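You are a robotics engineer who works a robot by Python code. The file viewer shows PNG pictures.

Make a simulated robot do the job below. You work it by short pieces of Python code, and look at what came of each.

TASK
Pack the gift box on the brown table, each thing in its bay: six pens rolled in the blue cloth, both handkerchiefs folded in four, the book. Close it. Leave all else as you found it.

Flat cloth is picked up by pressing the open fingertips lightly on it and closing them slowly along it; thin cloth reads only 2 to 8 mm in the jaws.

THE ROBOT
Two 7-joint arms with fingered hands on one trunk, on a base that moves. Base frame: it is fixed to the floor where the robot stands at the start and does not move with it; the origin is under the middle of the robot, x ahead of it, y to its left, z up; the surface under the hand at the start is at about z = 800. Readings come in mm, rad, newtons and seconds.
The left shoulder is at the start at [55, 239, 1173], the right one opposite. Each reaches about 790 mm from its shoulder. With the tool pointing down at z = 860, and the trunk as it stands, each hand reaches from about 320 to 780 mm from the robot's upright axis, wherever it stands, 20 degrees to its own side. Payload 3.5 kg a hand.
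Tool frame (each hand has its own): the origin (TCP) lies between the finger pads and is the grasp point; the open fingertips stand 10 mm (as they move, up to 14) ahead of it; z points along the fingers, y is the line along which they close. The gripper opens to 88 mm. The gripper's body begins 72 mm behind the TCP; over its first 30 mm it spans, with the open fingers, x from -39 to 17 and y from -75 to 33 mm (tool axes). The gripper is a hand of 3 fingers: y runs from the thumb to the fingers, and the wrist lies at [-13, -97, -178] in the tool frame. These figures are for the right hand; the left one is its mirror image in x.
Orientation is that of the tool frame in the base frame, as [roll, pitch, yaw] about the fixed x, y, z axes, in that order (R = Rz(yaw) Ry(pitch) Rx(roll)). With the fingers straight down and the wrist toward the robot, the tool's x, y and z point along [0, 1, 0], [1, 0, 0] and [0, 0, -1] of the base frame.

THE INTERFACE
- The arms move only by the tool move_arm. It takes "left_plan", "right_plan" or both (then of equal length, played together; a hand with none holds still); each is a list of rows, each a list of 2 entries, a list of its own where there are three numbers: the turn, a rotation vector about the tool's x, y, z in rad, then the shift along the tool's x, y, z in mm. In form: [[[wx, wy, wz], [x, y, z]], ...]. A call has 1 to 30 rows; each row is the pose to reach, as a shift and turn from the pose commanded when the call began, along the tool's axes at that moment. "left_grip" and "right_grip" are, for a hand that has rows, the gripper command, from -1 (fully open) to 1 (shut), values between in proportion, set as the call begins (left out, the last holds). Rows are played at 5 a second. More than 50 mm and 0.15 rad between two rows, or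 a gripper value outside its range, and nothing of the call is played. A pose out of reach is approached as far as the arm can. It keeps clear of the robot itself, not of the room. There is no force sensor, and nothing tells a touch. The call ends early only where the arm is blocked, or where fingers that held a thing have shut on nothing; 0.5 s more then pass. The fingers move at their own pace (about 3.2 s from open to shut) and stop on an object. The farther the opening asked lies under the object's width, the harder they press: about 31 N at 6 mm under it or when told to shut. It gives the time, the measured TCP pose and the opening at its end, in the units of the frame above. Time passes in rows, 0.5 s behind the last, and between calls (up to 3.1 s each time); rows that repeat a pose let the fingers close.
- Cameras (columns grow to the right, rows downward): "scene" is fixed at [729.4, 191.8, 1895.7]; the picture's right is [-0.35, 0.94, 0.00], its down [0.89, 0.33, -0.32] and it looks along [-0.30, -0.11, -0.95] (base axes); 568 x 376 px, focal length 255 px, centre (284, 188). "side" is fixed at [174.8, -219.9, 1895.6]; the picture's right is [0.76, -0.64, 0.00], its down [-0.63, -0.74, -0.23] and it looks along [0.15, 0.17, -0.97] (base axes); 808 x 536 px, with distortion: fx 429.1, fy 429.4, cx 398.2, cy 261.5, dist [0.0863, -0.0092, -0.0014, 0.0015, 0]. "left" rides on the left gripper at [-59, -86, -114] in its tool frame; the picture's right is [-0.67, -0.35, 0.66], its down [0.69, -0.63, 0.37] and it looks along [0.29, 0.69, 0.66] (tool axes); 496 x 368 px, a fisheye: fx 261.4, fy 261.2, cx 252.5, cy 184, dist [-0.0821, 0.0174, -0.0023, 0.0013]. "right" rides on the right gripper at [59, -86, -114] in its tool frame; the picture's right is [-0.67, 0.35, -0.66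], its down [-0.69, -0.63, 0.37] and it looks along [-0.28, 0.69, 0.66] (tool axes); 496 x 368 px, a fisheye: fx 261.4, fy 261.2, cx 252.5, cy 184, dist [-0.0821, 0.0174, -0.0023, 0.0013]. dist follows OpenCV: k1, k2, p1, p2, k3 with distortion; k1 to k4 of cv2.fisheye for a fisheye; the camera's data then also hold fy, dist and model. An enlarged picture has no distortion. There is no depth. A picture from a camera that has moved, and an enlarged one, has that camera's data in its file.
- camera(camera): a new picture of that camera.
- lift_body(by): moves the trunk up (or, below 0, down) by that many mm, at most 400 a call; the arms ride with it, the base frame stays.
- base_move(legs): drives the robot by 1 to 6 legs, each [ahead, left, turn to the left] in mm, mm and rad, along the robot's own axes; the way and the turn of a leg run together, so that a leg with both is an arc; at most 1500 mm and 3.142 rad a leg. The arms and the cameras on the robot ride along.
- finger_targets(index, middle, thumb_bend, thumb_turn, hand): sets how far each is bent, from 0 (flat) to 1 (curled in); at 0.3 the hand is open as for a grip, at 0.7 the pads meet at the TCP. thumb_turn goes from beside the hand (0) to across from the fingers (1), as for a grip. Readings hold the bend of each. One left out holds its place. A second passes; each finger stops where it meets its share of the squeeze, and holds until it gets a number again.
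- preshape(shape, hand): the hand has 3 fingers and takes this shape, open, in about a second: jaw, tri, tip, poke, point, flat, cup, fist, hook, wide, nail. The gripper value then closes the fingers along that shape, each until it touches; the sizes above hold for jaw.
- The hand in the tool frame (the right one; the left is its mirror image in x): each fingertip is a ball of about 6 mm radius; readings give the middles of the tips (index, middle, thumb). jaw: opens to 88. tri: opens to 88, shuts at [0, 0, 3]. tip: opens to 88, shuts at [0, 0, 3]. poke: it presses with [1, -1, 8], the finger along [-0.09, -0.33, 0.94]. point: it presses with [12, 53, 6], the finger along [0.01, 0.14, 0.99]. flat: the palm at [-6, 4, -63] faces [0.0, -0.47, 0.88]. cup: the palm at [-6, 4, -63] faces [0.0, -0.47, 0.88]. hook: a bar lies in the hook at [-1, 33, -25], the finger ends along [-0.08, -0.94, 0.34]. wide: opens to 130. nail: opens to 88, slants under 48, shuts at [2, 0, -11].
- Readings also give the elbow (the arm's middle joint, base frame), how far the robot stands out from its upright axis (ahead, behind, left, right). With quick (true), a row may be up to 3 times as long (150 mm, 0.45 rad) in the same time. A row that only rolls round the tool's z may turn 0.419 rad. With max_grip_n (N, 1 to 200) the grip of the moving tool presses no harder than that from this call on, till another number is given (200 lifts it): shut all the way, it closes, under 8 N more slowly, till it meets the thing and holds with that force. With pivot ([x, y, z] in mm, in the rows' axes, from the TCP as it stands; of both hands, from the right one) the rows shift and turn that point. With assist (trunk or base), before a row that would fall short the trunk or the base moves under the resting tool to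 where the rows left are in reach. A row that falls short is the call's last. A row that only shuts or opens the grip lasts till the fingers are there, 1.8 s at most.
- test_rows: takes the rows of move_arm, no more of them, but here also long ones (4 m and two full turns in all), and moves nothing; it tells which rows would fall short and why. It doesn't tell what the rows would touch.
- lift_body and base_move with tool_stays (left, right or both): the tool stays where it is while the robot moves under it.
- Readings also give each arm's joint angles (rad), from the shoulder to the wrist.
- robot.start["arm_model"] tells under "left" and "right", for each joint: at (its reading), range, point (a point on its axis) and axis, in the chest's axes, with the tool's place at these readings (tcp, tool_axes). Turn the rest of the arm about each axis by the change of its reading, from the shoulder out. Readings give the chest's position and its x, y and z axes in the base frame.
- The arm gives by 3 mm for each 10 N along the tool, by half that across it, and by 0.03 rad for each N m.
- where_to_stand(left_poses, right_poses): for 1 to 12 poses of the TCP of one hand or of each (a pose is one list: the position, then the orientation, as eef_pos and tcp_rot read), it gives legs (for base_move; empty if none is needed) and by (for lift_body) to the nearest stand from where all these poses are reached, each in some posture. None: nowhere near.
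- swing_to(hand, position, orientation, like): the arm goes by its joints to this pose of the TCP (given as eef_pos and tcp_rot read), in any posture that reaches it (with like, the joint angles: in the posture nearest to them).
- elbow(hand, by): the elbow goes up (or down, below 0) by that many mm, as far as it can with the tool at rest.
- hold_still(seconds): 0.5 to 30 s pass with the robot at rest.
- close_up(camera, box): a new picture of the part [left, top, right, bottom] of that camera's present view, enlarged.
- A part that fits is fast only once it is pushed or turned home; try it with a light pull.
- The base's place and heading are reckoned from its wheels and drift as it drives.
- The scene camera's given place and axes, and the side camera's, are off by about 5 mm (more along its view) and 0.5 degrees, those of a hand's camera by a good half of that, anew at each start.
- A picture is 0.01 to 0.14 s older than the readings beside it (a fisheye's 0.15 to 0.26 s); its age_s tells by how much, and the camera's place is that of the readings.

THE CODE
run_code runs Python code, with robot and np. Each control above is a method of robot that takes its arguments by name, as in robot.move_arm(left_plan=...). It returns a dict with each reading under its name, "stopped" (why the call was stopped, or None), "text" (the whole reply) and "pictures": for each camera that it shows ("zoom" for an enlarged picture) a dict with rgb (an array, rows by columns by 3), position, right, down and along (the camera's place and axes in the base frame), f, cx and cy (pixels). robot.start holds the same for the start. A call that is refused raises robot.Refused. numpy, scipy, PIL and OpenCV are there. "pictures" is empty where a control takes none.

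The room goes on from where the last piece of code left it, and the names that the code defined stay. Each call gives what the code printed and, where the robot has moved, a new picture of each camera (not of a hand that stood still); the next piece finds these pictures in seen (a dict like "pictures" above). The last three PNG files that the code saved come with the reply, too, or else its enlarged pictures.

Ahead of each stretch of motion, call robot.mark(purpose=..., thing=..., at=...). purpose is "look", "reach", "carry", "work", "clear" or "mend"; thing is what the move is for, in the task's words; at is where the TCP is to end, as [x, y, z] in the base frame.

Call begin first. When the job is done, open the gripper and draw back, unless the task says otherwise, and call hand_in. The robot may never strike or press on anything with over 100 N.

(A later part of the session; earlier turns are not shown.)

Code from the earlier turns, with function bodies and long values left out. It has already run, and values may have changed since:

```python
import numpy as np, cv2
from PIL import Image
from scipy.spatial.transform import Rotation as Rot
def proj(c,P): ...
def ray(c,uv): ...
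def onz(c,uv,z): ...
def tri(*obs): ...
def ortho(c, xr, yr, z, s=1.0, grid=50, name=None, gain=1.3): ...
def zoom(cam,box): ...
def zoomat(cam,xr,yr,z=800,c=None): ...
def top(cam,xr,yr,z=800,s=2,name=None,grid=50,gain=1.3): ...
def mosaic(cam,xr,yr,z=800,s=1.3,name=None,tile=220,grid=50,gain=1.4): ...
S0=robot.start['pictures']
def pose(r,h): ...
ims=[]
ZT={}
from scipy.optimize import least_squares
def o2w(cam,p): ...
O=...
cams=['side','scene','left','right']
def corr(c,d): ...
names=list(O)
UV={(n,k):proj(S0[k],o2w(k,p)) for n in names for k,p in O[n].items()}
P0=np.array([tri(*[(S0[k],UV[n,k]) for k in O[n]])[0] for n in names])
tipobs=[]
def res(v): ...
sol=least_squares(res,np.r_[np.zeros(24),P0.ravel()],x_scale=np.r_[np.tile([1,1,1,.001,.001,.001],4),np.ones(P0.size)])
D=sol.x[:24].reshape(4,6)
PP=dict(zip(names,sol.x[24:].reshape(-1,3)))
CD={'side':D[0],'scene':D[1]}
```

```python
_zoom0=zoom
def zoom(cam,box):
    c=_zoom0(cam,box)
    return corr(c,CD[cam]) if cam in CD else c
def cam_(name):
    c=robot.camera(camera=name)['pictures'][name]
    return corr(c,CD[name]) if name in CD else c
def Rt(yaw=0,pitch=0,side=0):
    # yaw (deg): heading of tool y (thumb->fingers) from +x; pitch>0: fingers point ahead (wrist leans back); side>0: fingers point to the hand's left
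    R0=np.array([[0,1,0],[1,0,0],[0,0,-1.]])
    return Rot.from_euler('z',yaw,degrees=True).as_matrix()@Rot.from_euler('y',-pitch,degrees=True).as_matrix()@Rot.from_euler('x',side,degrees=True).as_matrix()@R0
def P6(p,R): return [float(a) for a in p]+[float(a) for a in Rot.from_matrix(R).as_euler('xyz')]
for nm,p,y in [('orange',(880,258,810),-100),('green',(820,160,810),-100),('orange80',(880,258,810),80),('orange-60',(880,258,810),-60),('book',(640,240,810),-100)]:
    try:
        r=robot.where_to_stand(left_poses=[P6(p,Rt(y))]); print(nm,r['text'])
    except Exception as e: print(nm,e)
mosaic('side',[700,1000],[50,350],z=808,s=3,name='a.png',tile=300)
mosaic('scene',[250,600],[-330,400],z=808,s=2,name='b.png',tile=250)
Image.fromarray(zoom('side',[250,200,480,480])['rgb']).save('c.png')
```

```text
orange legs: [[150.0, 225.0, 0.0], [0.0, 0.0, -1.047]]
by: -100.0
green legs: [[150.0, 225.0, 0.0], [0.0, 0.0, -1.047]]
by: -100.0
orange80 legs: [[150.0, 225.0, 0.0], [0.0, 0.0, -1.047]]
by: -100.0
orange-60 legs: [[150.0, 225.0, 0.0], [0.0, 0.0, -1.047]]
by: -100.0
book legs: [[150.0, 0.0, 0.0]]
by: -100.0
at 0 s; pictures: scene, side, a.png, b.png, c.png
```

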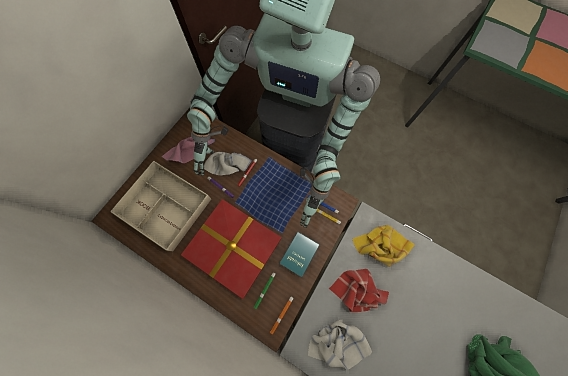

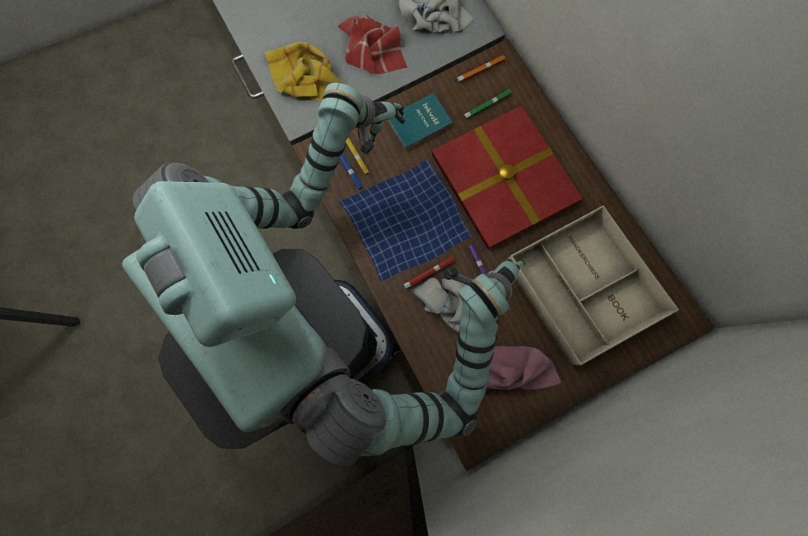

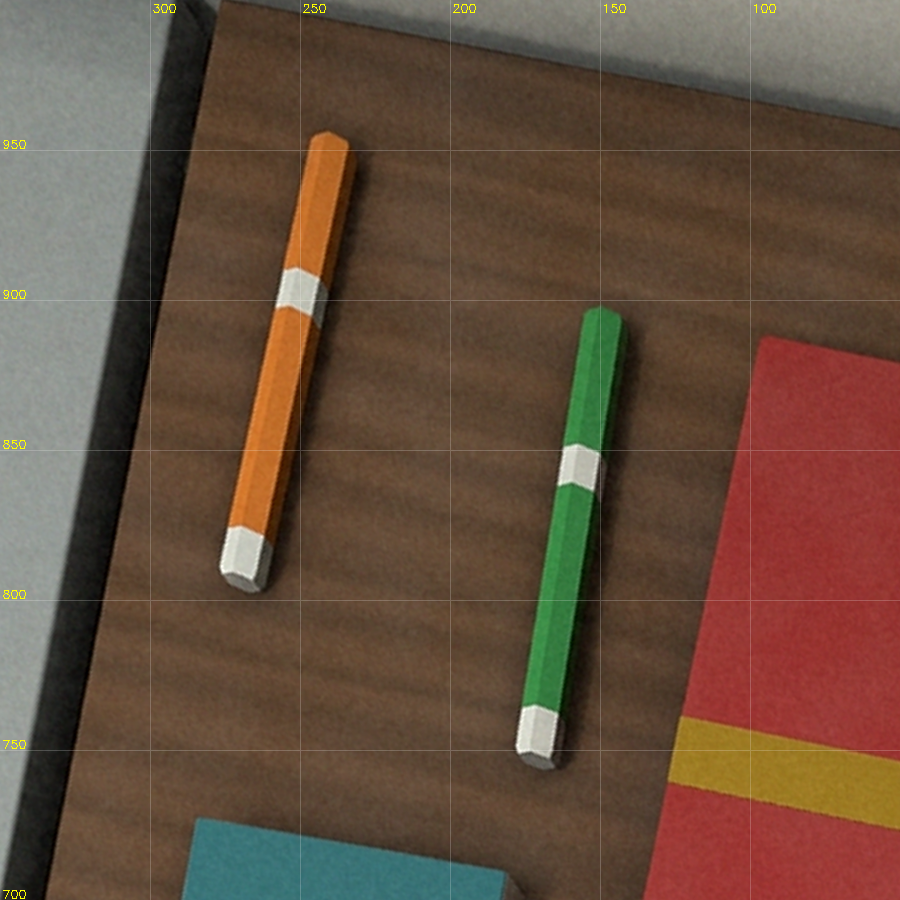

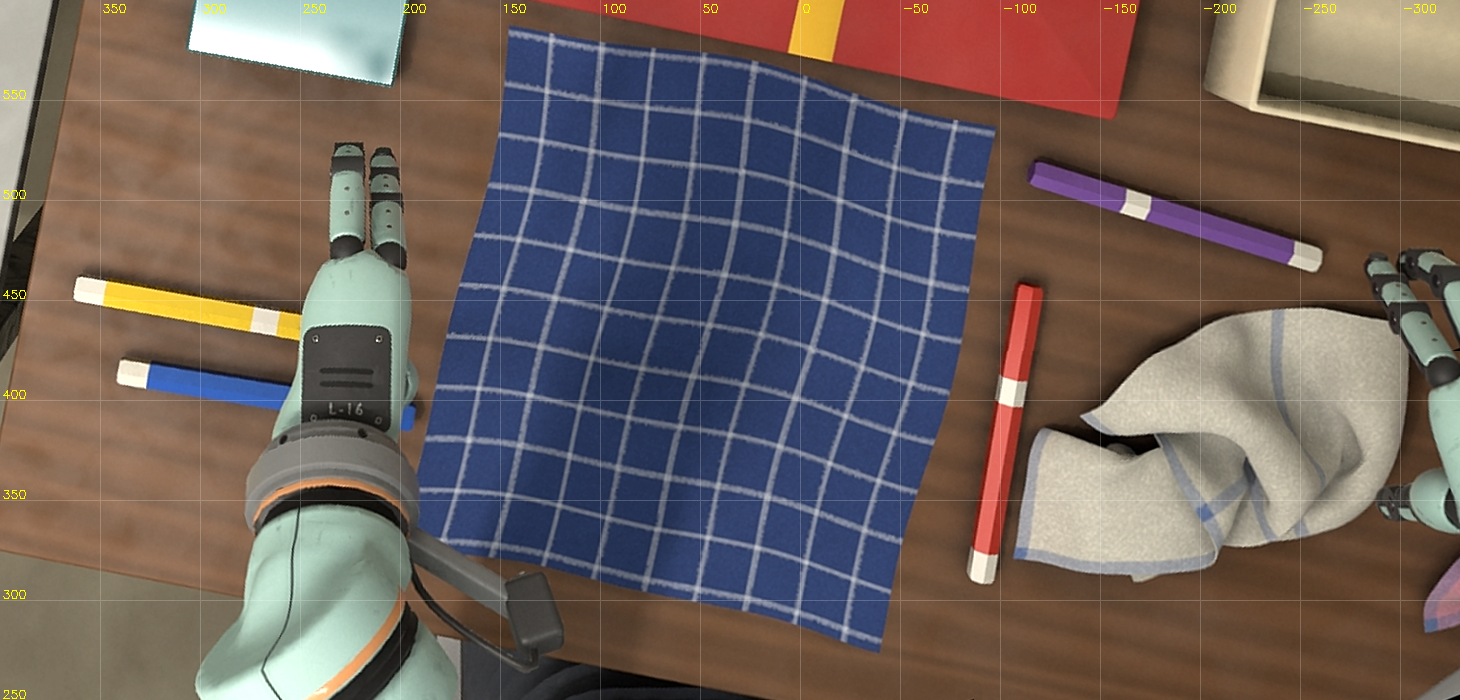

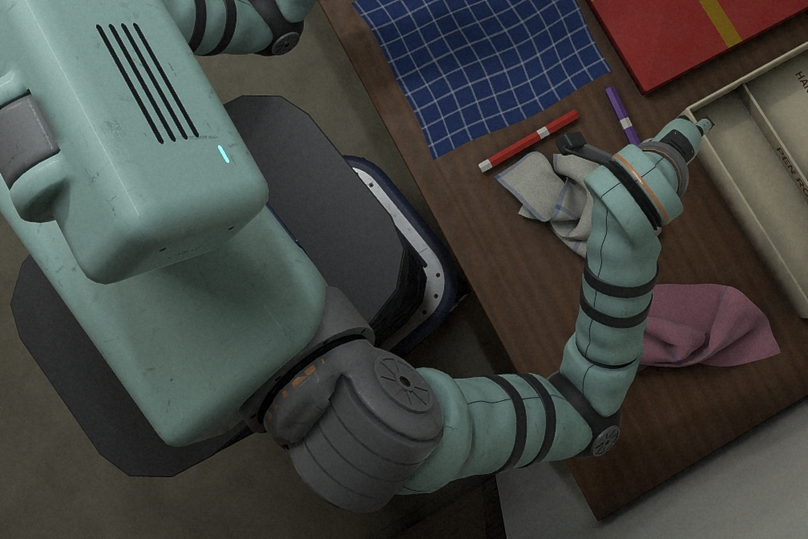

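```python
AM=robot.start['arm_model']
class Arm:
    def __init__(s,h):
        m=AM[h]; s.q0=np.array(m['at']); s.rng=np.array(m['range']); s.pt=np.array(m['point']); s.ax=np.array(m['axis']); s.ax/=np.linalg.norm(s.ax,axis=1)[:,None]
        s.t=np.array(m['tcp']); s.R=np.array(m['tool_axes']).T
        s.K=[np.array([[0,-a[2],a[1]],[a[2],0,-a[0]],[-a[1],a[0],0]]) for a in s.ax]
    def fk(s,q,ch):
        R=ch[1].copy(); t=ch[0].copy(); pts=[];axs=[]
        for i in range(7):
            pts.append(R@s.pt[i]+t); axs.append(R@s.ax[i])
            d=q[i]-s.q0[i]; K=s.K[i]; Ri=np.eye(3)+np.sin(d)*K+(1-np.cos(d))*K@K
            t=t+R@(s.pt[i]-Ri@s.pt[i]); R=R@Ri
        return R@s.t+t,R@s.R,np.array(pts),np.array(axs)
    def ik(s,p,R,q,ch,n=80,mg=0.04):
        q=np.array(q,float); lo=s.rng[:,0]+mg; hi=s.rng[:,1]-mg
        for it in range(n):
            t,Rc,pts,axs=s.fk(q,ch)
            e=np.r_[(p-t)/200,Rot.from_matrix(R@Rc.T).as_rotvec()]
            if np.abs(e).max()<1e-3: break
            J=np.vstack([np.cross(axs,t-pts).T/200,axs.T]); w=np.ones(7)
            for k in range(3):
                Jw=J*w; dq=w*(Jw.T@np.linalg.solve(Jw@Jw.T+0.003*np.eye(6),e))
                bad=((q<=lo+1e-6)&(dq<0))|((q>=hi-1e-6)&(dq>0))
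                if not bad.any(): break
                w[bad]=0
            dq*=min(1,0.3/np.abs(dq).max()); q=np.clip(q+dq,lo,hi)
        return q,np.linalg.norm(e[:3])*200+np.linalg.norm(e[3:])*200
ARM={h:Arm(h) for h in('left','right')}
ST=dict(robot.start)
def chest(): return np.array(ST['chest position'],float),np.array(ST['chest axes'],float).T
for h in ARM: print(ARM[h].fk(ST[h+'_joint angles'],chest())[0], ARM[h].fk(ST[h+'_joint angles'],chest())[2].round(0).tolist())
CMD={h:pose(ST,h) for h in ARM}
def rows_rel(h,poses):
    p0,R0=CMD[h]
    return [[Rot.from_matrix(R0.T@R).as_rotvec().tolist(),(R0.T@(np.asarray(p,float)-p0)).tolist()] for p,R in poses]
def test(h,poses):
    return robot.test_rows(**{h+'_plan':rows_rel(h,poses)})['text']
def Rax(yaw,lean,az):
    # tool with closing line at heading yaw, then leaned by lean deg so that the fingers point toward heading az
    a=np.radians(az); k=np.array([np.sin(a),-np.cos(a),0])
    return Rot.from_rotvec(k*np.radians(lean)).as_matrix()@Rt(yaw)
for p in[(820,160,808),(860,255,808)]:
  for yaw,lean in[(-100,0),(-100,45),(80,45),(-55,40)]:
    print(p,yaw,lean,test('left',[(p,Rax(yaw,lean,-10))]))
```

```text
[497.917 211.574 954.684] [[43.0, 173.0, 1171.0], [55.0, 239.0, 1173.0], [95.0, 230.0, 1092.0], [213.0, 209.0, 916.0], [289.0, 212.0, 974.0], [401.0, 224.0, 1133.0], [434.0, 224.0, 1089.0]]
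[ 453.071 -224.85   967.082] [[43.0, -173.0, 1171.0], [54.0, -240.0, 1172.0], [90.0, -283.0, 1102.0], [201.0, -378.0, 947.0], [268.0, -337.0, 1003.0], [356.0, -238.0, 1145.0], [389.0, -238.0, 1101.0]]
(820, 160, 808) -100 0 left hand would fall short: row 1 (row 1: the arm is stretched; short by 155.0 mm and 0.75 rad; no clear posture reaches the last pose from here; it does with the base 200.0 mm ahead and 0.0 to the left and the trunk moved by -150.0; with assist the robot looks for a place from which the rows are in reach)
left fingertips at the last pose, as now bent (base frame): [[806.0, 113.0, 806.0], [819.0, 109.0, 805.0], [828.0, 209.0, 807.0]]
(820, 160, 808) -100 45 left hand would fall short: row 1 (row 1: the arm is stretched; short by 92.0 mm and 0.489 rad; the last pose is in reach with the trunk moved by -250.0 mm; with assist the robot looks for a place from which the rows are in reach)
left fingertips at the last pose, as now bent (base frame): [[809.0, 112.0, 803.0], [819.0, 109.0, 812.0], [829.0, 209.0, 807.0]]
(820, 160, 808) 80 45 left hand would fall short: row 1 (row 1: the arm is stretched; short by 75.0 mm and 0.314 rad; the last pose is in reach with the trunk moved by -200.0 mm; with assist the robot looks for a place from which the rows are in reach)
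left fingertips at the last pose, as now bent (base frame): [[833.0, 207.0, 810.0], [824.0, 210.0, 799.0], [811.0, 111.0, 807.0]]
(820, 160, 808) -55 40 left hand would fall short: row 1 (row 1: the arm is stretched; short by 74.0 mm and 0.244 rad; the last pose is in reach with the trunk moved by -200.0 mm; with assist the robot looks for a place from which the rows are in reach)
left fingertips at the last pose, as now bent (base frame): [[837.0, 118.0, 826.0], [847.0, 126.0, 832.0], [799.0, 199.0, 784.0]]
(860, 255, 808) -100 0 left hand would fall short: row 1 (row 1: the arm is stretched; short by 191.0 mm and 0.855 rad; no clear posture reaches the last pose from here; it does with the base 300.0 mm ahead and 0.0 to the left and the trunk moved by -150.0; with assist the robot looks for a place from which the rows are in reach)
left fingertips at the last pose, as now bent (base frame): [[846.0, 208.0, 806.0], [859.0, 204.0, 805.0], [868.0, 304.0, 807.0]]
(860, 255, 808) -100 45 left hand would fall short: row 1 (row 1: the arm is stretched; short by 131.0 mm and 0.628 rad; no clear posture reaches the last pose from here; it does with the base 200.0 mm ahead and 0.0 to the left and the trunk moved by -150.0; with assist the robot looks for a place from which the rows are in reach)
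left fingertips at the last pose, as now bent (base frame): [[849.0, 207.0, 803.0], [859.0, 204.0, 812.0], [869.0, 304.0, 807.0]]
(860, 255, 808) 80 45 left hand would fall short: row 1 (row 1: the arm is stretched; short by 101.0 mm and 0.401 rad; the last pose is in reach with the trunk moved by -250.0 mm; with assist the robot looks for a place from which the rows are in reach)
left fingertips at the last pose, as now bent (base frame): [[873.0, 302.0, 810.0], [864.0, 305.0, 799.0], [851.0, 206.0, 807.0]]
(860, 255, 808) -55 40 left hand would fall short: row 1 (row 1: the arm is stretched; short by 115.0 mm and 0.349 rad; the last pose is in reach with the trunk moved by -250.0 mm; with assist the robot looks for a place from which the rows are in reach)
left fingertips at the last pose, as now bent (base frame): [[877.0, 213.0, 826.0], [887.0, 221.0, 832.0], [839.0, 294.0, 784.0]]
at 0 s; pictures: scene, side
```

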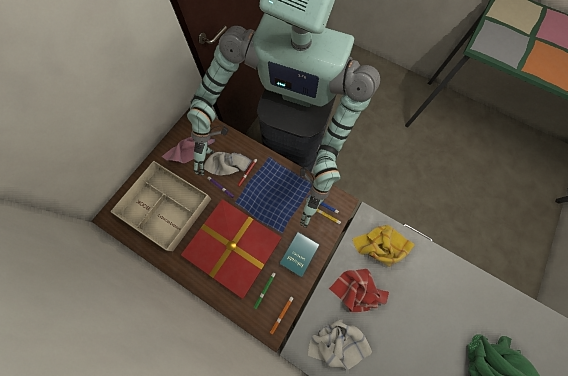

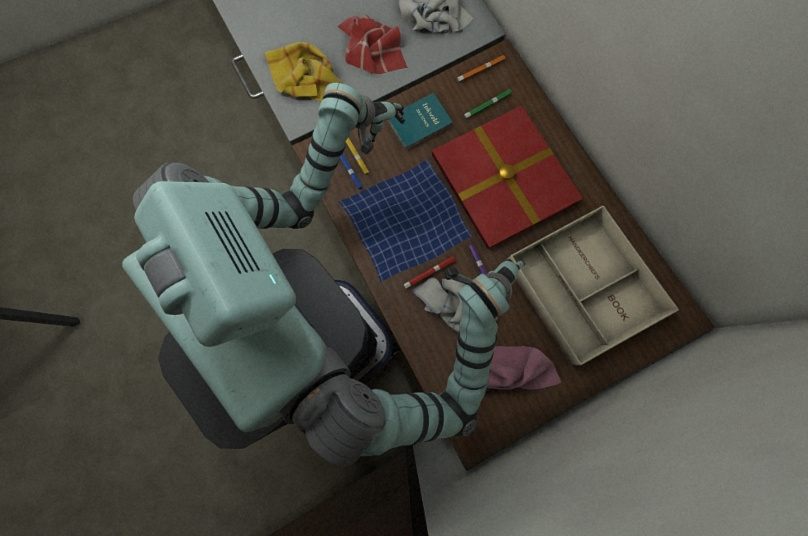

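```python
c1=zoom('scene',[220,60,400,220]); c2=zoom('side',[130,220,470,500])
for c,n in((c1,'a.png'),(c2,'b.png')):
    im=np.clip(255*(c['rgb']/255.)**0.55,0,255).astype(np.uint8)
    if n=='a.png': im=cv2.resize(im,None,fx=2,fy=2,interpolation=cv2.INTER_CUBIC)
    Image.fromarray(im).save(n)
print(robot.camera(camera='scene')['text'])
```

```text
taken
at 0 s; pictures: a.png, b.png
```

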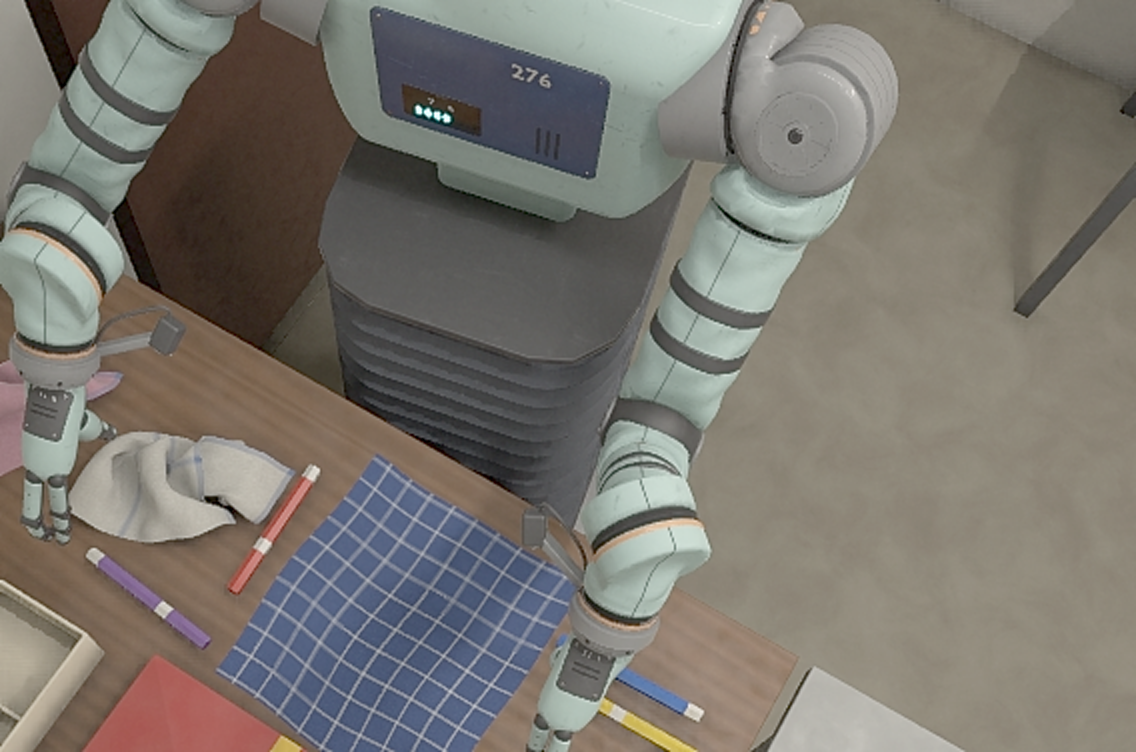

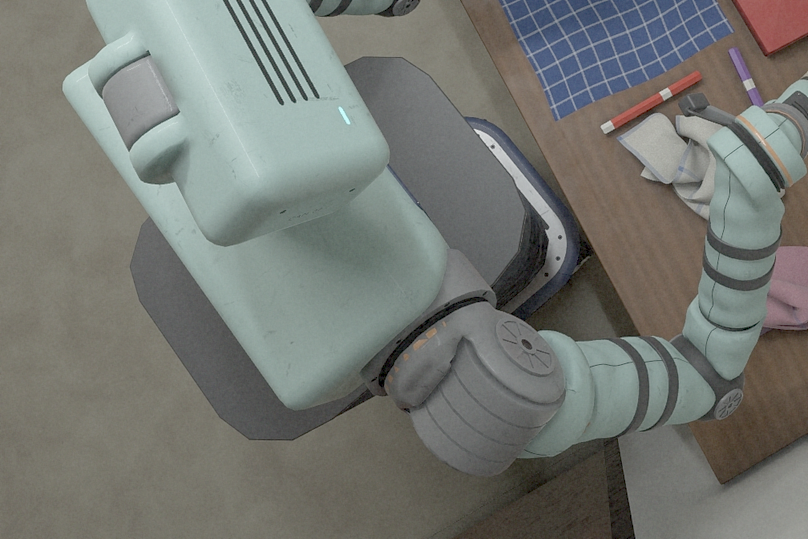

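```python
print(tri((c1,(333/2,284/2)),(c2,(526,203))),tri((c1,(320/2,248/2)),(c2,(521,250))),tri((c1,(575/2,362/2)),(c2,(403,58))),tri((c1,(612/2,340/2)),(c2,(360,57))))
print('table edge',onz(c2,(722,484),800),onz(c2,(465,10),800),onz(c1,(797/2,657/2),800))
print('base',[onz(c2,p,z).round(0) for p in[(575,225),(490,122)] for z in(200,300)])
print('wall', onz(c2,(620,445),0),onz(c2,(445,535),0),onz(c2,(590,415),0))
def tshort(h,poses):
    t=test(h,poses); return t.split('\n')[0]
for h,p,y in[('left',(315,120,808),-11),('left',(315,120,808),-30),('right',(285,-10,808),-11),('right',(285,-10,808),15),('left',(370,70,808),-11),('right',(370,70,808),-11),('right',(382,-100,808),80),('right',(382,-100,808),-100),('left',(570,120,808),-11),('right',(545,-50,808),-11),('right',(570,-360,830),-11),('right',(700,-320,830),-11),('right',(690,-470,830),80),('right',(660,-380,900),-11),('right',(711,-30,835),-11)]:
    print(h,p,y,tshort(h,[(p,Rt(y))]))
```

```text
(array([ 175.4, -114.5,  924.5]), [1.9, 1.9]) (array([ 135.7, -148.6,  908.1]), [0.9, 0.9]) (array([167.8, 119.4, 913.6]), [1.5, 1.5]) (array([131.7, 147.9, 916.7]), [3.4, 3.4])
table edge [ 145.591 -511.286  800.   ] [273.102 157.592 800.   ] [324.575 411.104 800.   ]
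base [array([ 220., -128.,  200.]), array([ 217., -133.,  300.]), array([218., 143., 200.]), array([216., 122., 300.])]
wall [   8.2  -529.09    0.  ] [-379.171 -431.574    0.   ] [  -2.47 -443.34    0.  ]
left (315, 120, 808) -11 every row is in reach
left (315, 120, 808) -30 every row is in reach
right (285, -10, 808) -11 every row is in reach
right (285, -10, 808) 15 every row is in reach
left (370, 70, 808) -11 every row is in reach
right (370, 70, 808) -11 every row is in reach
right (382, -100, 808) 80 every row is in reach
right (382, -100, 808) -100 right hand would fall short: row 1 (row 1: the arm would meet the robot's body; short by 91.0 mm and 0.733 rad; another posture of the arm reaches the last pose; with assist the robot looks for a place from which the rows are in reach)
left (570, 120, 808) -11 every row is in reach
right (545, -50, 808) -11 every row is in reach
right (570, -360, 830) -11 every row is in reach
right (700, -320, 830) -11 every row is in reach
right (690, -470, 830) 80 right hand would fall short: row 1 (row 1: the arm is stretched; short by 106.0 mm and 0.401 rad; no clear posture reaches the last pose from here; it does with the base 141.0 mm ahead and -141.0 to the left; with assist the robot looks for a place from which the rows are in reach)
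right (660, -380, 900) -11 every row is in reach
right (711, -30, 835) -11 right hand would fall short: row 1 (row 1: the arm is stretched; short by 23.0 mm and 0.017 rad; the last pose is in reach with the trunk moved by -150.0 mm; with assist the robot looks for a place from which the rows are in reach)
at 0 s; pictures: scene, side
```

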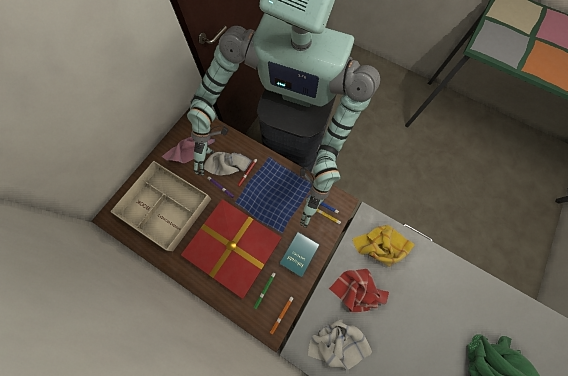

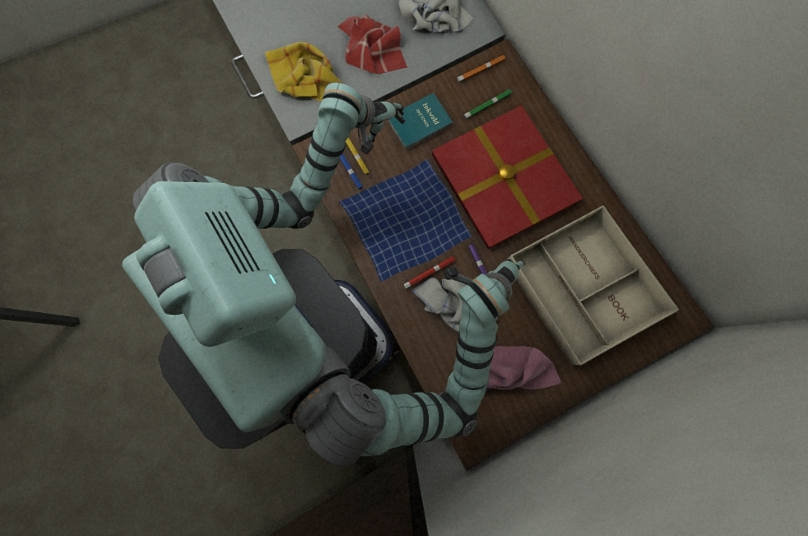

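```python
import re
def brief(t):
    t=t.split('\n')[0]
    if 'every row' in t: return 'OK'
    return re.sub(r'; with assist.*','',t.split('(row')[-1])
for p in[(815,160,808),(865,255,808),(845,260,808)]:
  for yaw,lean in[(-99,25),(-99,35),(-99,45),(-99,55),(81,20),(81,30),(81,45),(-65,30)]:
    print(p,yaw,lean,brief(test('left',[(p,Rax(yaw,lean,-9))])))
for p,yaw,lean in[((620,243,808),-99,0),((600,247,808),-99,20),((600,247,808),81,0)]:
    print(p,yaw,lean,brief(test('left',[(p,Rax(yaw,lean,-9))])))
for p,yaw,lean in[((660,-460,830),79,0),((660,-460,830),79,20),((660,-460,830),-101,0)]:
    print(p,yaw,lean,brief(test('right',[(p,Rax(yaw,lean,-11))])))
```

```text
(815, 160, 808) -99 25  1: the arm is stretched; short by 114.0 mm and 0.559 rad; the last pose is in reach with the trunk moved by -250.0 mm
(815, 160, 808) -99 35  1: the arm is stretched; short by 100.0 mm and 0.506 rad; the last pose is in reach with the trunk moved by -200.0 mm
(815, 160, 808) -99 45  1: the arm is stretched; short by 86.0 mm and 0.454 rad; the last pose is in reach with the trunk moved by -250.0 mm
(815, 160, 808) -99 55  1: the arm is stretched; short by 76.0 mm and 0.419 rad; the last pose is in reach with the trunk moved by -200.0 mm
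(815, 160, 808) 81 20  1: the arm is stretched; short by 103.0 mm and 0.436 rad; the last pose is in reach with the trunk moved by -200.0 mm
(815, 160, 808) 81 30  1: the arm is stretched; short by 89.0 mm and 0.367 rad; the last pose is in reach with the trunk moved by -250.0 mm
(815, 160, 808) 81 45  1: the arm is stretched; short by 71.0 mm and 0.332 rad; the last pose is in reach with the trunk moved by -200.0 mm
(815, 160, 808) -65 30  1: the arm is stretched; short by 84.0 mm and 0.297 rad; the last pose is in reach with the trunk moved by -200.0 mm
(865, 255, 808) -99 25  1: the arm is stretched; short by 160.0 mm and 0.716 rad; no clear posture reaches the last pose from here; it does with the base 200.0 mm ahead and 0.0 to the left and the trunk moved by -150.0
(865, 255, 808) -99 35  1: the arm is stretched; short by 147.0 mm and 0.663 rad; no clear posture reaches the last pose from here; it does with the base 200.0 mm ahead and 0.0 to the left and the trunk moved by -150.0
(865, 255, 808) -99 45  1: the arm is stretched; short by 134.0 mm and 0.628 rad; no clear posture reaches the last pose from here; it does with the base 200.0 mm ahead and 0.0 to the left and the trunk moved by -150.0
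(865, 255, 808) -99 55  1: the arm is stretched; short by 123.0 mm and 0.576 rad; the last pose is in reach with the trunk moved by -250.0 mm
(865, 255, 808) 81 20  1: the arm is stretched; short by 138.0 mm and 0.506 rad; no clear posture reaches the last pose from here; it does with the base 200.0 mm ahead and 0.0 to the left and the trunk moved by -150.0
(865, 255, 808) 81 30  1: the arm is stretched; short by 124.0 mm and 0.471 rad; the last pose is in reach with the trunk moved by -250.0 mm
(865, 255, 808) 81 45  1: the arm is stretched; short by 106.0 mm and 0.436 rad; the last pose is in reach with the trunk moved by -250.0 mm
(865, 255, 808) -65 30  1: the arm is stretched; short by 133.0 mm and 0.419 rad; the last pose is in reach with the trunk moved by -250.0 mm
(845, 260, 808) -99 25  1: the arm is stretched; short by 144.0 mm and 0.681 rad; no clear posture reaches the last pose from here; it does with the base 200.0 mm ahead and 0.0 to the left and the trunk moved by -150.0
(845, 260, 808) -99 35  1: the arm is stretched; short by 130.0 mm and 0.628 rad; no clear posture reaches the last pose from here; it does with the base 200.0 mm ahead and 0.0 to the left and the trunk moved by -150.0
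(845, 260, 808) -99 45  1: the arm is stretched; short by 118.0 mm and 0.576 rad; the last pose is in reach with the trunk moved by -250.0 mm
(845, 260, 808) -99 55  1: the arm is stretched; short by 107.0 mm and 0.541 rad; the last pose is in reach with the trunk moved by -200.0 mm
(845, 260, 808) 81 20  1: the arm is stretched; short by 120.0 mm and 0.454 rad; the last pose is in reach with the trunk moved by -250.0 mm
(845, 260, 808) 81 30  1: the arm is stretched; short by 106.0 mm and 0.401 rad; the last pose is in reach with the trunk moved by -200.0 mm
(845, 260, 808) 81 45  1: the arm is stretched; short by 88.0 mm and 0.367 rad; the last pose is in reach with the trunk moved by -200.0 mm
(845, 260, 808) -65 30  1: the arm is stretched; short by 116.0 mm and 0.384 rad; the last pose is in reach with the trunk moved by -200.0 mm
(620, 243, 808) -99 0  1: the arm is stretched; short by 21.0 mm and 0.175 rad; the last pose is in reach with the trunk moved by -150.0 mm
(600, 247, 808) -99 20 OK
(600, 247, 808) 81 0 OK
(660, -460, 830) 79 0  1: the arm is stretched; short by 80.0 mm and 0.332 rad; the last pose is in reach with the trunk moved by -250.0 mm
(660, -460, 830) 79 20  1: the arm is stretched; short by 42.0 mm and 0.175 rad; the last pose is in reach with the trunk moved by -200.0 mm
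(660, -460, 830) -101 0  1: the arm is stretched; short by 38.0 mm and 0.192 rad; the last pose is in reach with the trunk moved by -200.0 mm
at 0 s; pictures: scene, side
```

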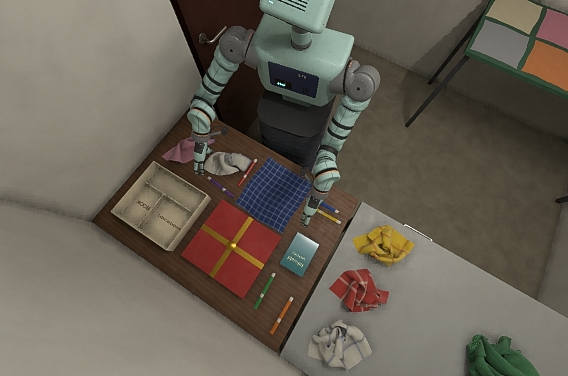

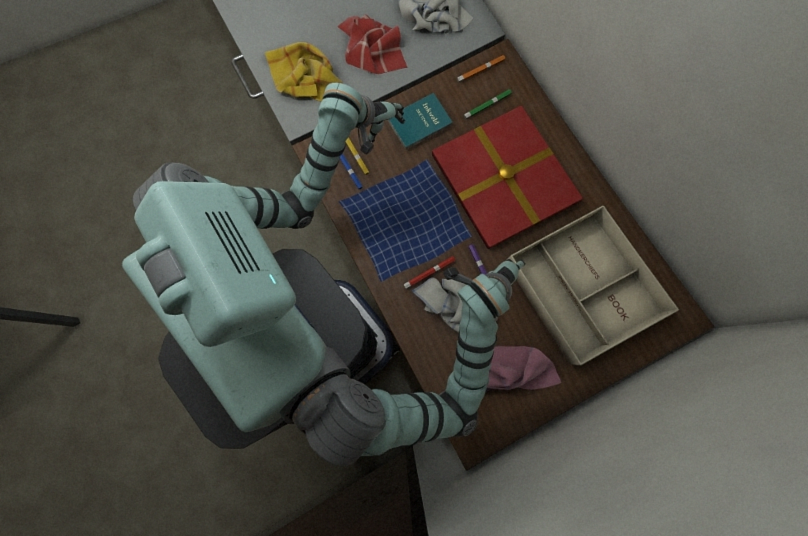

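```python
from scipy.spatial.transform import Slerp
def dense(h,wps,rad=30,v=40,w=0.13):
    # waypoints (p,R[,speed of the leg leading to it]) -> dense path with rounded corners, and row-time along it
    P=[CMD[h][0]]+[np.array(a[0],float) for a in wps]; Rs=[CMD[h][1]]
    for a in wps: Rs.append(Rs[-1] if a[1] is None else a[1])
    V=[a[2] if len(a)>2 else v for a in wps]; n=len(wps)
    s=np.linspace(0,n,n*100+1); P=np.array(P)
    X=np.stack([np.interp(s,range(n+1),P[:,k]) for k in range(3)],1)
    L=np.linalg.norm(np.diff(P,axis=0),axis=1)
    for i in range(1,n):
        r=min(rad,L[i-1]/2,L[i]/2)
        if r<1: continue
        a=i-r/L[i-1]; b=i+r/L[i]; m=(s>a)&(s<b)
        t=np.interp(s[m],[a,i,b],[0,.5,1])[:,None]
        A=P[i]+(P[i-1]-P[i])*r/L[i-1]; B=P[i]+(P[i+1]-P[i])*r/L[i]
        X[m]=(1-t)**2*A+2*t*(1-t)*P[i]+t**2*B
    sl=Slerp(range(n+1),Rot.from_matrix(np.array(Rs))); RR=sl(s)
    dp=np.linalg.norm(np.diff(X,axis=0),axis=1); dr=(RR[:-1].inv()*RR[1:]).magnitude()
    vv=np.array(V,float)[np.minimum((s[:-1]+1e-9).astype(int),n-1)]
    dt=np.maximum(np.maximum(dp/vv,dr/w),1e-6)
    return s,X,sl,np.r_[0,np.cumsum(dt)]
def ease(N):
    wt=np.ones(N)
    if N>=4: wt[0]=wt[-1]=.45
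    if N>=7: wt[1]=wt[-2]=.85
    return np.cumsum(wt)/wt.sum(),wt.sum()
def plan(paths,rad=30,v=40,w=0.13,N=None,sync=False):
    Dn={h:dense(h,p,rad,v,w) for h,p in paths.items()}
    if sync and len(Dn)==2:
        dt=np.maximum(np.diff(Dn['left'][3]),np.diff(Dn['right'][3])); T=np.r_[0,np.cumsum(dt)]
        Dn={h:d[:3]+(T,) for h,d in Dn.items()}
    T=max(d[3][-1] for d in Dn.values()); n=max(N or 1,1)
    while ease(n)[1]<T-1e-3: n+=1
    f=ease(n)[0]; out={}
    for h,(s,X,sl,t) in Dn.items():
        ss=np.clip(np.interp(f*t[-1],t,s),0,s[-1])
        out[h]=[(np.array([np.interp(a,s,X[:,k]) for k in range(3)]),sl(a).as_matrix()) for a in ss]
    return out
def G(op): return float(np.clip(1-op/44.,-1,1))
def show(r=None,hs=('left','right')):
    r=r or ST
    for h in hs:
        p,R=pose(r,h); tips=np.array(r[h+'_fingertips'])@R.T+p
        print(h,'p',p,'err',(p-CMD[h][0]).round(1),'rot',round(Rot.from_matrix(R.T@CMD[h][1]).magnitude(),3),'open',r[h+'_opening'],'elbow',r[h+'_elbow'],'q',np.round(r[h+'_joint angles'],2).tolist(),'\n    tips',tips.round(1).tolist())
    print('t',r['clock'],'stopped',r['stopped'],'chest',r['chest position'])
def upd(r):
    ST.update({k:v for k,v in r.items() if k!='pictures'}); return r
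def resync(hs=('left','right')):
    for h in hs: CMD[h]=pose(ST,h)
class Stop(Exception): pass
def play(rows,lo=None,ro=None,check=True,quiet=False,**kw):
    n=len(next(iter(rows.values())))
    if check and n<=30:
        t=robot.test_rows(**{h+'_plan':rows_rel(h,rows[h]) for h in rows})['text']
        if 'fall short' in t: raise Stop(t)
    for i in range(0,n,30):
        a={h+'_plan':rows_rel(h,rows[h][i:i+30]) for h in rows}
        if i==0:
            if lo is not None: a['left_grip']=G(lo)
            if ro is not None: a['right_grip']=G(ro)
        r=upd(robot.move_arm(**a,**kw))
        for h in rows: CMD[h]=rows[h][i:i+30][-1]
        if r['stopped']:
            print(r['text']); resync(list(rows)); raise Stop(r['stopped'])
    if not quiet: show(r,list(rows))
    return r
def go(left=None,right=None,lo=None,ro=None,rad=30,v=40,w=0.13,N=None,sync=False,hold=0,**kw):
    paths={h:p for h,p in(('left',left),('right',right)) if p}
    rows=plan(paths,rad,v,w,N,sync)
    for h in rows: rows[h]+= [rows[h][-1]]*hold
    return play(rows,lo,ro,**kw)
def grip(lo=None,ro=None,n=1,**kw):
    rows={h:[CMD[h]]*n for h,o in(('left',lo),('right',ro)) if o is not None}
    return play(rows,lo,ro,check=False,**kw)
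def mark(purpose,thing,at): robot.mark(purpose=purpose,thing=thing,at=[float(a) for a in at])
A=lambda *a:np.array(a,float)
Z=lambda z:A(0,0,z)
PEN={'blue':(A(402.5,267,0),-8.8),'yellow':(A(443,288.5,0),-9.6),'purple':(A(492.5,-188,0),-16.9),'red':(A(383,-103,0),80.8)}
mark('reach','pens (blue and purple)',PEN['blue'][0]+Z(845))
go(left=[(PEN['blue'][0]+Z(890),Rt(-8.8)),(PEN['blue'][0]+Z(845),None,20)],right=[(PEN['purple'][0]+Z(890),Rt(-16.9)),(PEN['purple'][0]+Z(845),None,20)],lo=26,ro=30,N=11)
print(ST['text'])
def handview(h,pts,name=None,m=70,gain=1.5):
    c=cam_(h); uv=proj(c,np.array(pts)); H,W=c['rgb'].shape[:2]
    ce=(uv.min(0)+uv.max(0))/2; hw=max((uv.max(0)-uv.min(0))[0]/2,(uv.max(0)-uv.min(0))[1]/2*1.35)+m/2
    z=zoom(h,[max(0,ce[0]-hw),max(0,ce[1]-hw/1.35),min(W,ce[0]+hw),min(H,ce[1]+hw/1.35)])
    im=np.clip(z['rgb']*gain,0,255).astype(np.uint8)
    for q in proj(z,np.array(pts)): cv2.circle(im,(int(round(q[0])),int(round(q[1]))),2,(255,0,0),-1)
    if name: Image.fromarray(cv2.resize(im,None,fx=1.6,fy=1.6,interpolation=cv2.INTER_CUBIC)).save(name)
    return z
cl=cam_('left'); cr=cam_('right')
ortho(cl,[330,500],[150,400],806,4,name='a.png',gain=1.6,grid=20); ortho(cr,[400,580],[-300,-60],806,4,name='b.png',gain=1.6,grid=20)
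```

```text
left p [401.8 267.5 844.4] err [-0.7  0.5 -0.6] rot 0.006 open 24.6 elbow [58.0, 322.0, 880.0] q [0.06, 0.27, 0.07, 2.24, 0.92, -1.86, 0.59] 
    tips [[419.9, 259.5, 840.7], [421.8, 273.7, 841.6], [382.0, 271.0, 840.8]]
right p [ 491.9 -187.7  844.9] err [-0.6  0.3 -0.1] rot 0.002 open 30.8 elbow [188.0, -345.0, 923.0] q [0.48, 0.45, -0.45, 1.94, 0.73, -2.01, 1.58] 
    tips [[511.9, -189.0, 842.4], [509.1, -202.9, 842.1], [472.2, -181.4, 843.5]]
t 3.3 stopped None chest [4.7, 0.1, 1177.1]
clock: 3.3
left_eef_pos: [401.8, 267.5, 844.4]
left_tcp_rot: [-3.142, -0.005, 1.421]
left_opening: 24.6
left_shape: jaw
left_bend: [0.58, 0.58, 0.59, 1.0]
left_fingertips: [[-5.2, 19.1, 3.7], [9.1, 18.8, 2.9], [0.5, -20.1, 3.6]]
left_joint angles: [0.058, 0.269, 0.073, 2.244, 0.918, -1.859, 0.586]
left_elbow: [58.0, 322.0, 880.0]
right_eef_pos: [491.9, -187.7, 844.9]
right_tcp_rot: [-3.142, 0.0, 1.274]
right_opening: 30.8
right_shape: jaw
right_bend: [0.57, 0.57, 0.55, 1.0]
right_fingertips: [[4.6, 19.5, 2.5], [-9.5, 20.9, 2.8], [0.3, -20.7, 1.4]]
right_joint angles: [0.482, 0.447, -0.449, 1.939, 0.733, -2.007, 1.581]
right_elbow: [188.0, -345.0, 923.0]
left joints allow a turn about the tool's z of: [5.061, -0.873]
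right joints allow a turn about the tool's z of: [1.222, -5.411]
trunk travel left (down, up): [-250.0, 204.0]
robot x, y, heading: [0.7, 1.7, -0.0]
stands out: [540.0, 230.0, 380.0, 420.0]
chest position: [4.7, 0.1, 1177.1]
chest axes: [[0.9937, 0.0, -0.112], [0.0, 1.0, -0.0001], [0.112, 0.0001, 0.9937]]
at 3 s; pictures: scene, right, left, side, a.png, b.png
```

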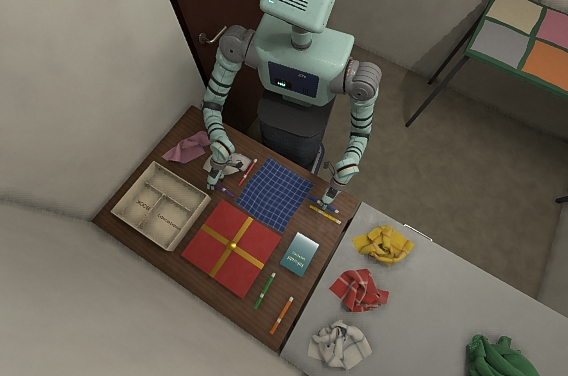

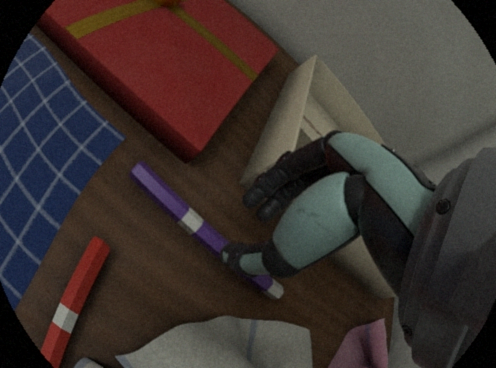

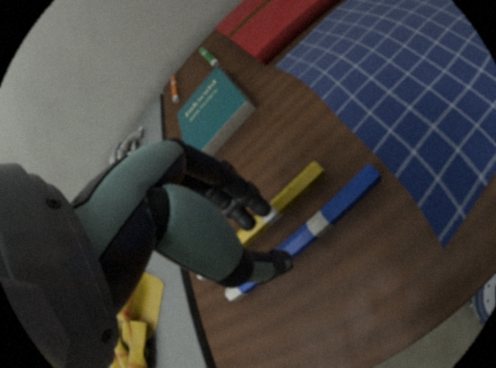

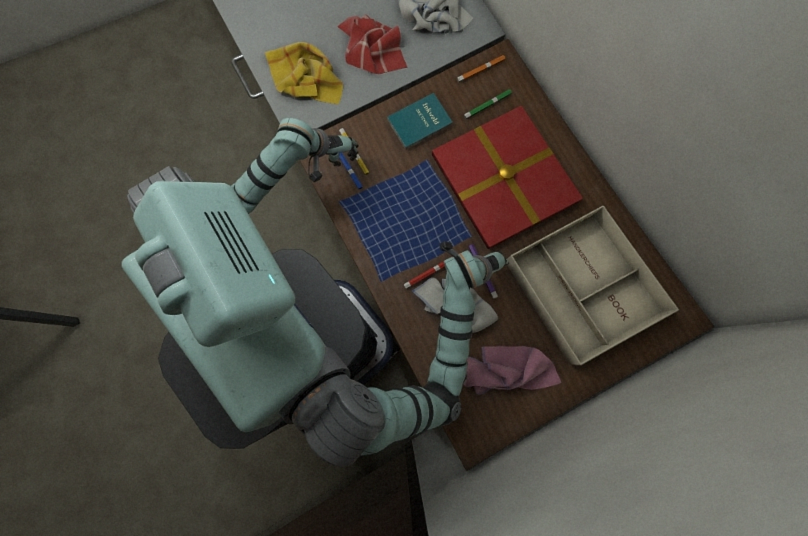

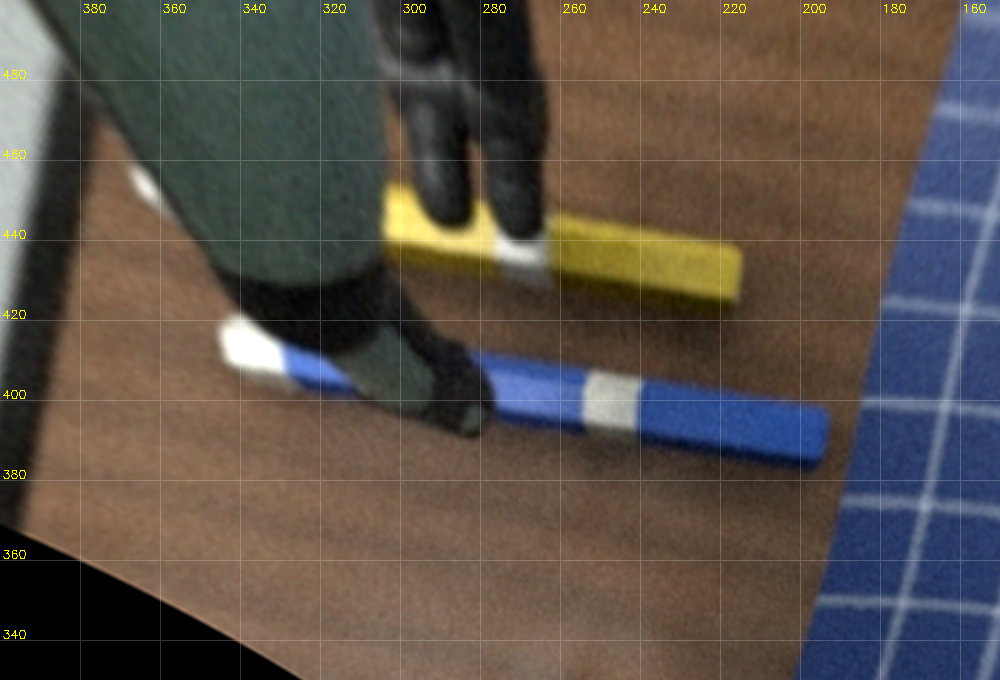

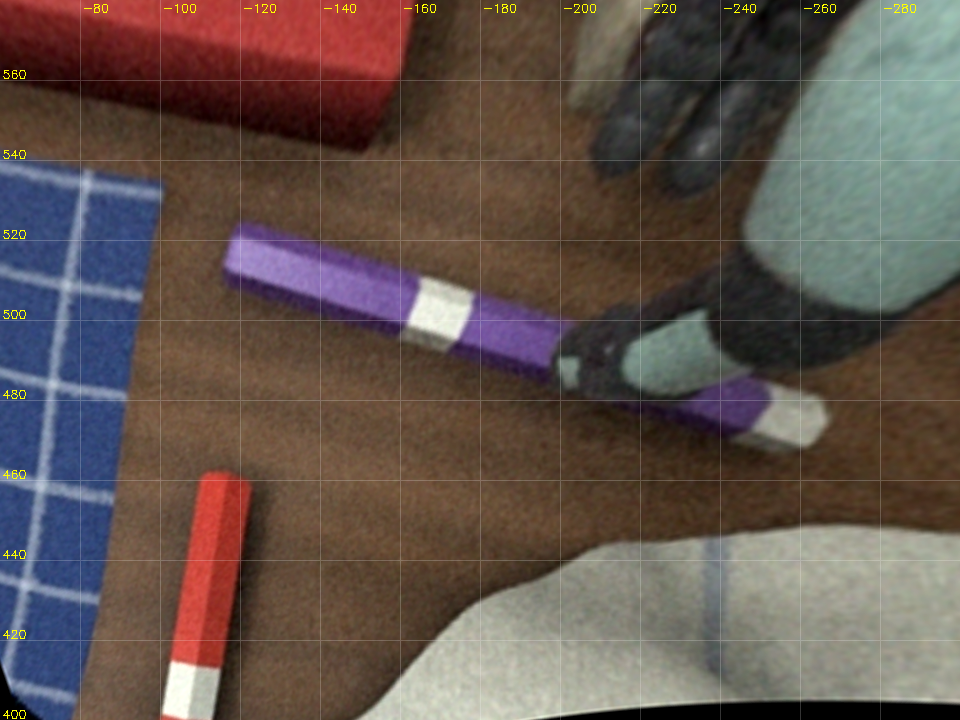

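```python
go(left=[(A(402,267.5,810.5),None,12)],right=[(A(493,-188,810),None,12)])
grip(lo=0,ro=0,max_grip_n=10); print(ST['left_bend'],ST['right_bend'])
mark('carry','pens (blue and purple)',A(402,267,850))
go(left=[(A(402,267.5,850),None,14)],right=[(A(493,-188,850),None,14)])
handview('left',[CMD['left'][0]],'a.png',m=200); handview('right',[CMD['right'][0]],'b.png',m=200)
```

```text
left p [400.8 268.  810.3] err [-1.2  0.5 -0.2] rot 0.006 open 24.6 elbow [41.0, 317.0, 879.0] q [0.0, 0.25, 0.05, 2.17, 0.82, -1.69, 0.48] 
    tips [[418.9, 260.0, 806.6], [420.8, 274.2, 807.5], [381.0, 271.5, 806.7]]
right p [ 491.7 -188.2  809.6] err [-1.3 -0.2 -0.4] rot 0.002 open 30.8 elbow [182.0, -354.0, 924.0] q [0.46, 0.48, -0.52, 1.87, 0.65, -1.85, 1.58] 
    tips [[513.3, -189.6, 806.9], [508.9, -203.4, 806.8], [472.0, -181.9, 808.2]]
t 4.4 stopped None chest [4.3, 0.2, 1177.1]
left p [400.6 267.7 810.5] err [-1.4  0.2  0. ] rot 0.006 open 9.0 elbow [41.0, 317.0, 878.0] q [0.0, 0.25, 0.05, 2.17, 0.82, -1.69, 0.48] 
    tips [[408.7, 260.2, 807.4], [412.2, 274.8, 808.8], [389.1, 270.0, 807.8]]
right p [ 491.8 -188.2  810.5] err [-1.2 -0.2  0.5] rot 0.002 open 10.9 elbow [182.0, -354.0, 924.0] q [0.46, 0.48, -0.52, 1.87, 0.65, -1.86, 1.58] 
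    tips [[501.5, -186.8, 807.0], [497.2, -200.4, 807.5], [479.0, -184.4, 807.9]]
t 6.3 stopped None chest [4.2, 0.1, 1177.1]
[0.67, 0.67, 0.66, 1.0] [0.69, 0.68, 0.63, 1.0]
clock: 7.6
left_eef_pos: [401.4, 267.7, 849.6]
left_tcp_rot: [-3.142, -0.005, 1.421]
left_opening: 9.0
left_shape: jaw
left_bend: [0.67, 0.67, 0.66, 1.0]
left_fingertips: [[-6.2, 9.1, 3.1], [10.3, 9.7, 2.0], [0.5, -11.7, 2.7]]
left_joint angles: [0.066, 0.262, 0.084, 2.257, 0.934, -1.89, 0.597]
left_elbow: [61.0, 320.0, 880.0]
right_eef_pos: [492.6, -188.3, 849.4]
right_tcp_rot: [-3.142, 0.0, 1.274]
right_opening: 0.0
right_shape: jaw
right_bend: [0.69, 0.71, 0.7, 1.0]
right_fingertips: [[4.7, 3.0, 3.8], [-9.6, 1.8, 2.9], [0.0, -5.8, 2.8]]
right_joint angles: [0.49, 0.45, -0.443, 1.946, 0.75, -2.025, 1.587]
right_elbow: [190.0, -345.0, 924.0]
left joints allow a turn about the tool's z of: [5.061, -1.047]
right joints allow a turn about the tool's z of: [1.222, -5.411]
trunk travel left (down, up): [-251.0, 204.0]
robot x, y, heading: [0.7, 1.7, -0.0]
stands out: [530.0, 230.0, 380.0, 420.0]
chest position: [4.7, 0.1, 1177.1]
chest axes: [[0.9937, 0.0, -0.112], [0.0, 1.0, 0.0], [0.112, 0.0, 0.9937]]
stopped in row 3 (right hand): the held thing left the tool; the commanded pose is now the measured one
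Traceback (most recent call last):
  File "code11", line 5, in <module>
    go(left=[(A(402,267.5,850),None,14)],right=[(A(493,-188,850),None,14)])
    ~~^^^^^^^^^^^^^^^^^^^^^^^^^^^^^^^^^^^^^^^^^^^^^^^^^^^^^^^^^^^^^^^^^^^^^
  File "code10", line 72, in go
    return play(rows,lo,ro,**kw)
  File "code10", line 65, in play
    print(r['text']); resync(list(rows)); raise Stop(r['stopped'])
                                          ^^^^^^^^^^^^^^^^^^^^^^^^
Stop: stopped in row 3 (right hand): the held thing left the tool; the commanded pose is now the measured one
at 8 s; pictures: scene, right, left, side
```

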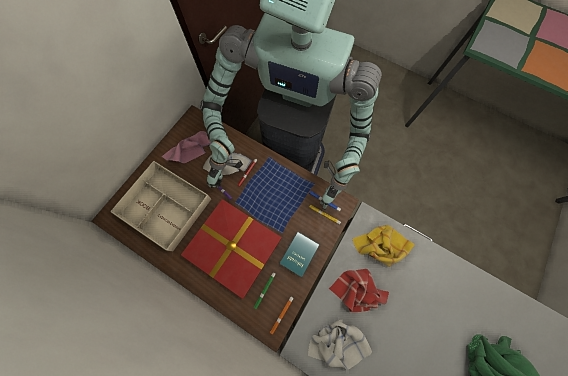

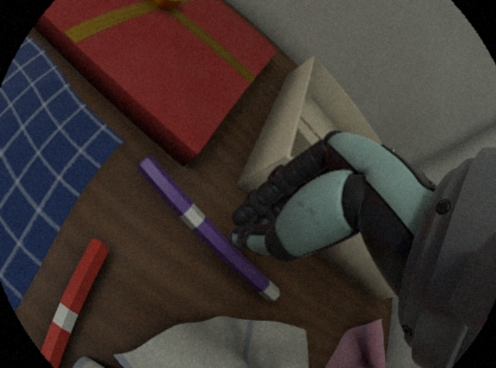

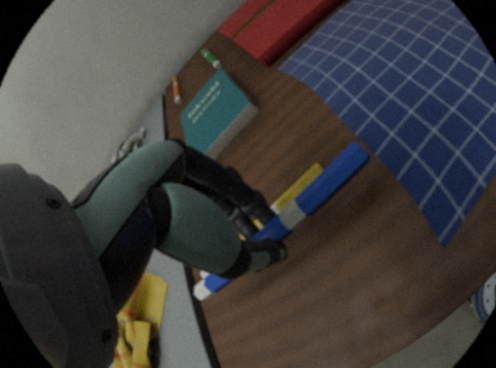

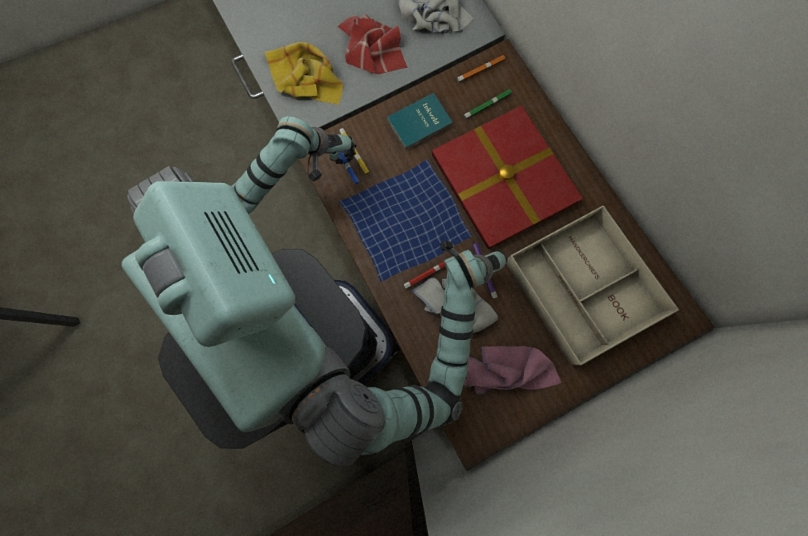

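```python
zl=handview('left',[CMD['left'][0]],'a.png',m=150,gain=2)
cr=cam_('right'); ortho(cr,[400,580],[-300,-60],806.5,4,name='b.png',gain=1.6,grid=20)
cl=cam_('left'); ortho(cl,[330,500],[150,400],846,4,name='c.png',gain=1.6,grid=20)
```

```text
at 8 s; pictures: a.png, b.png, c.png
```

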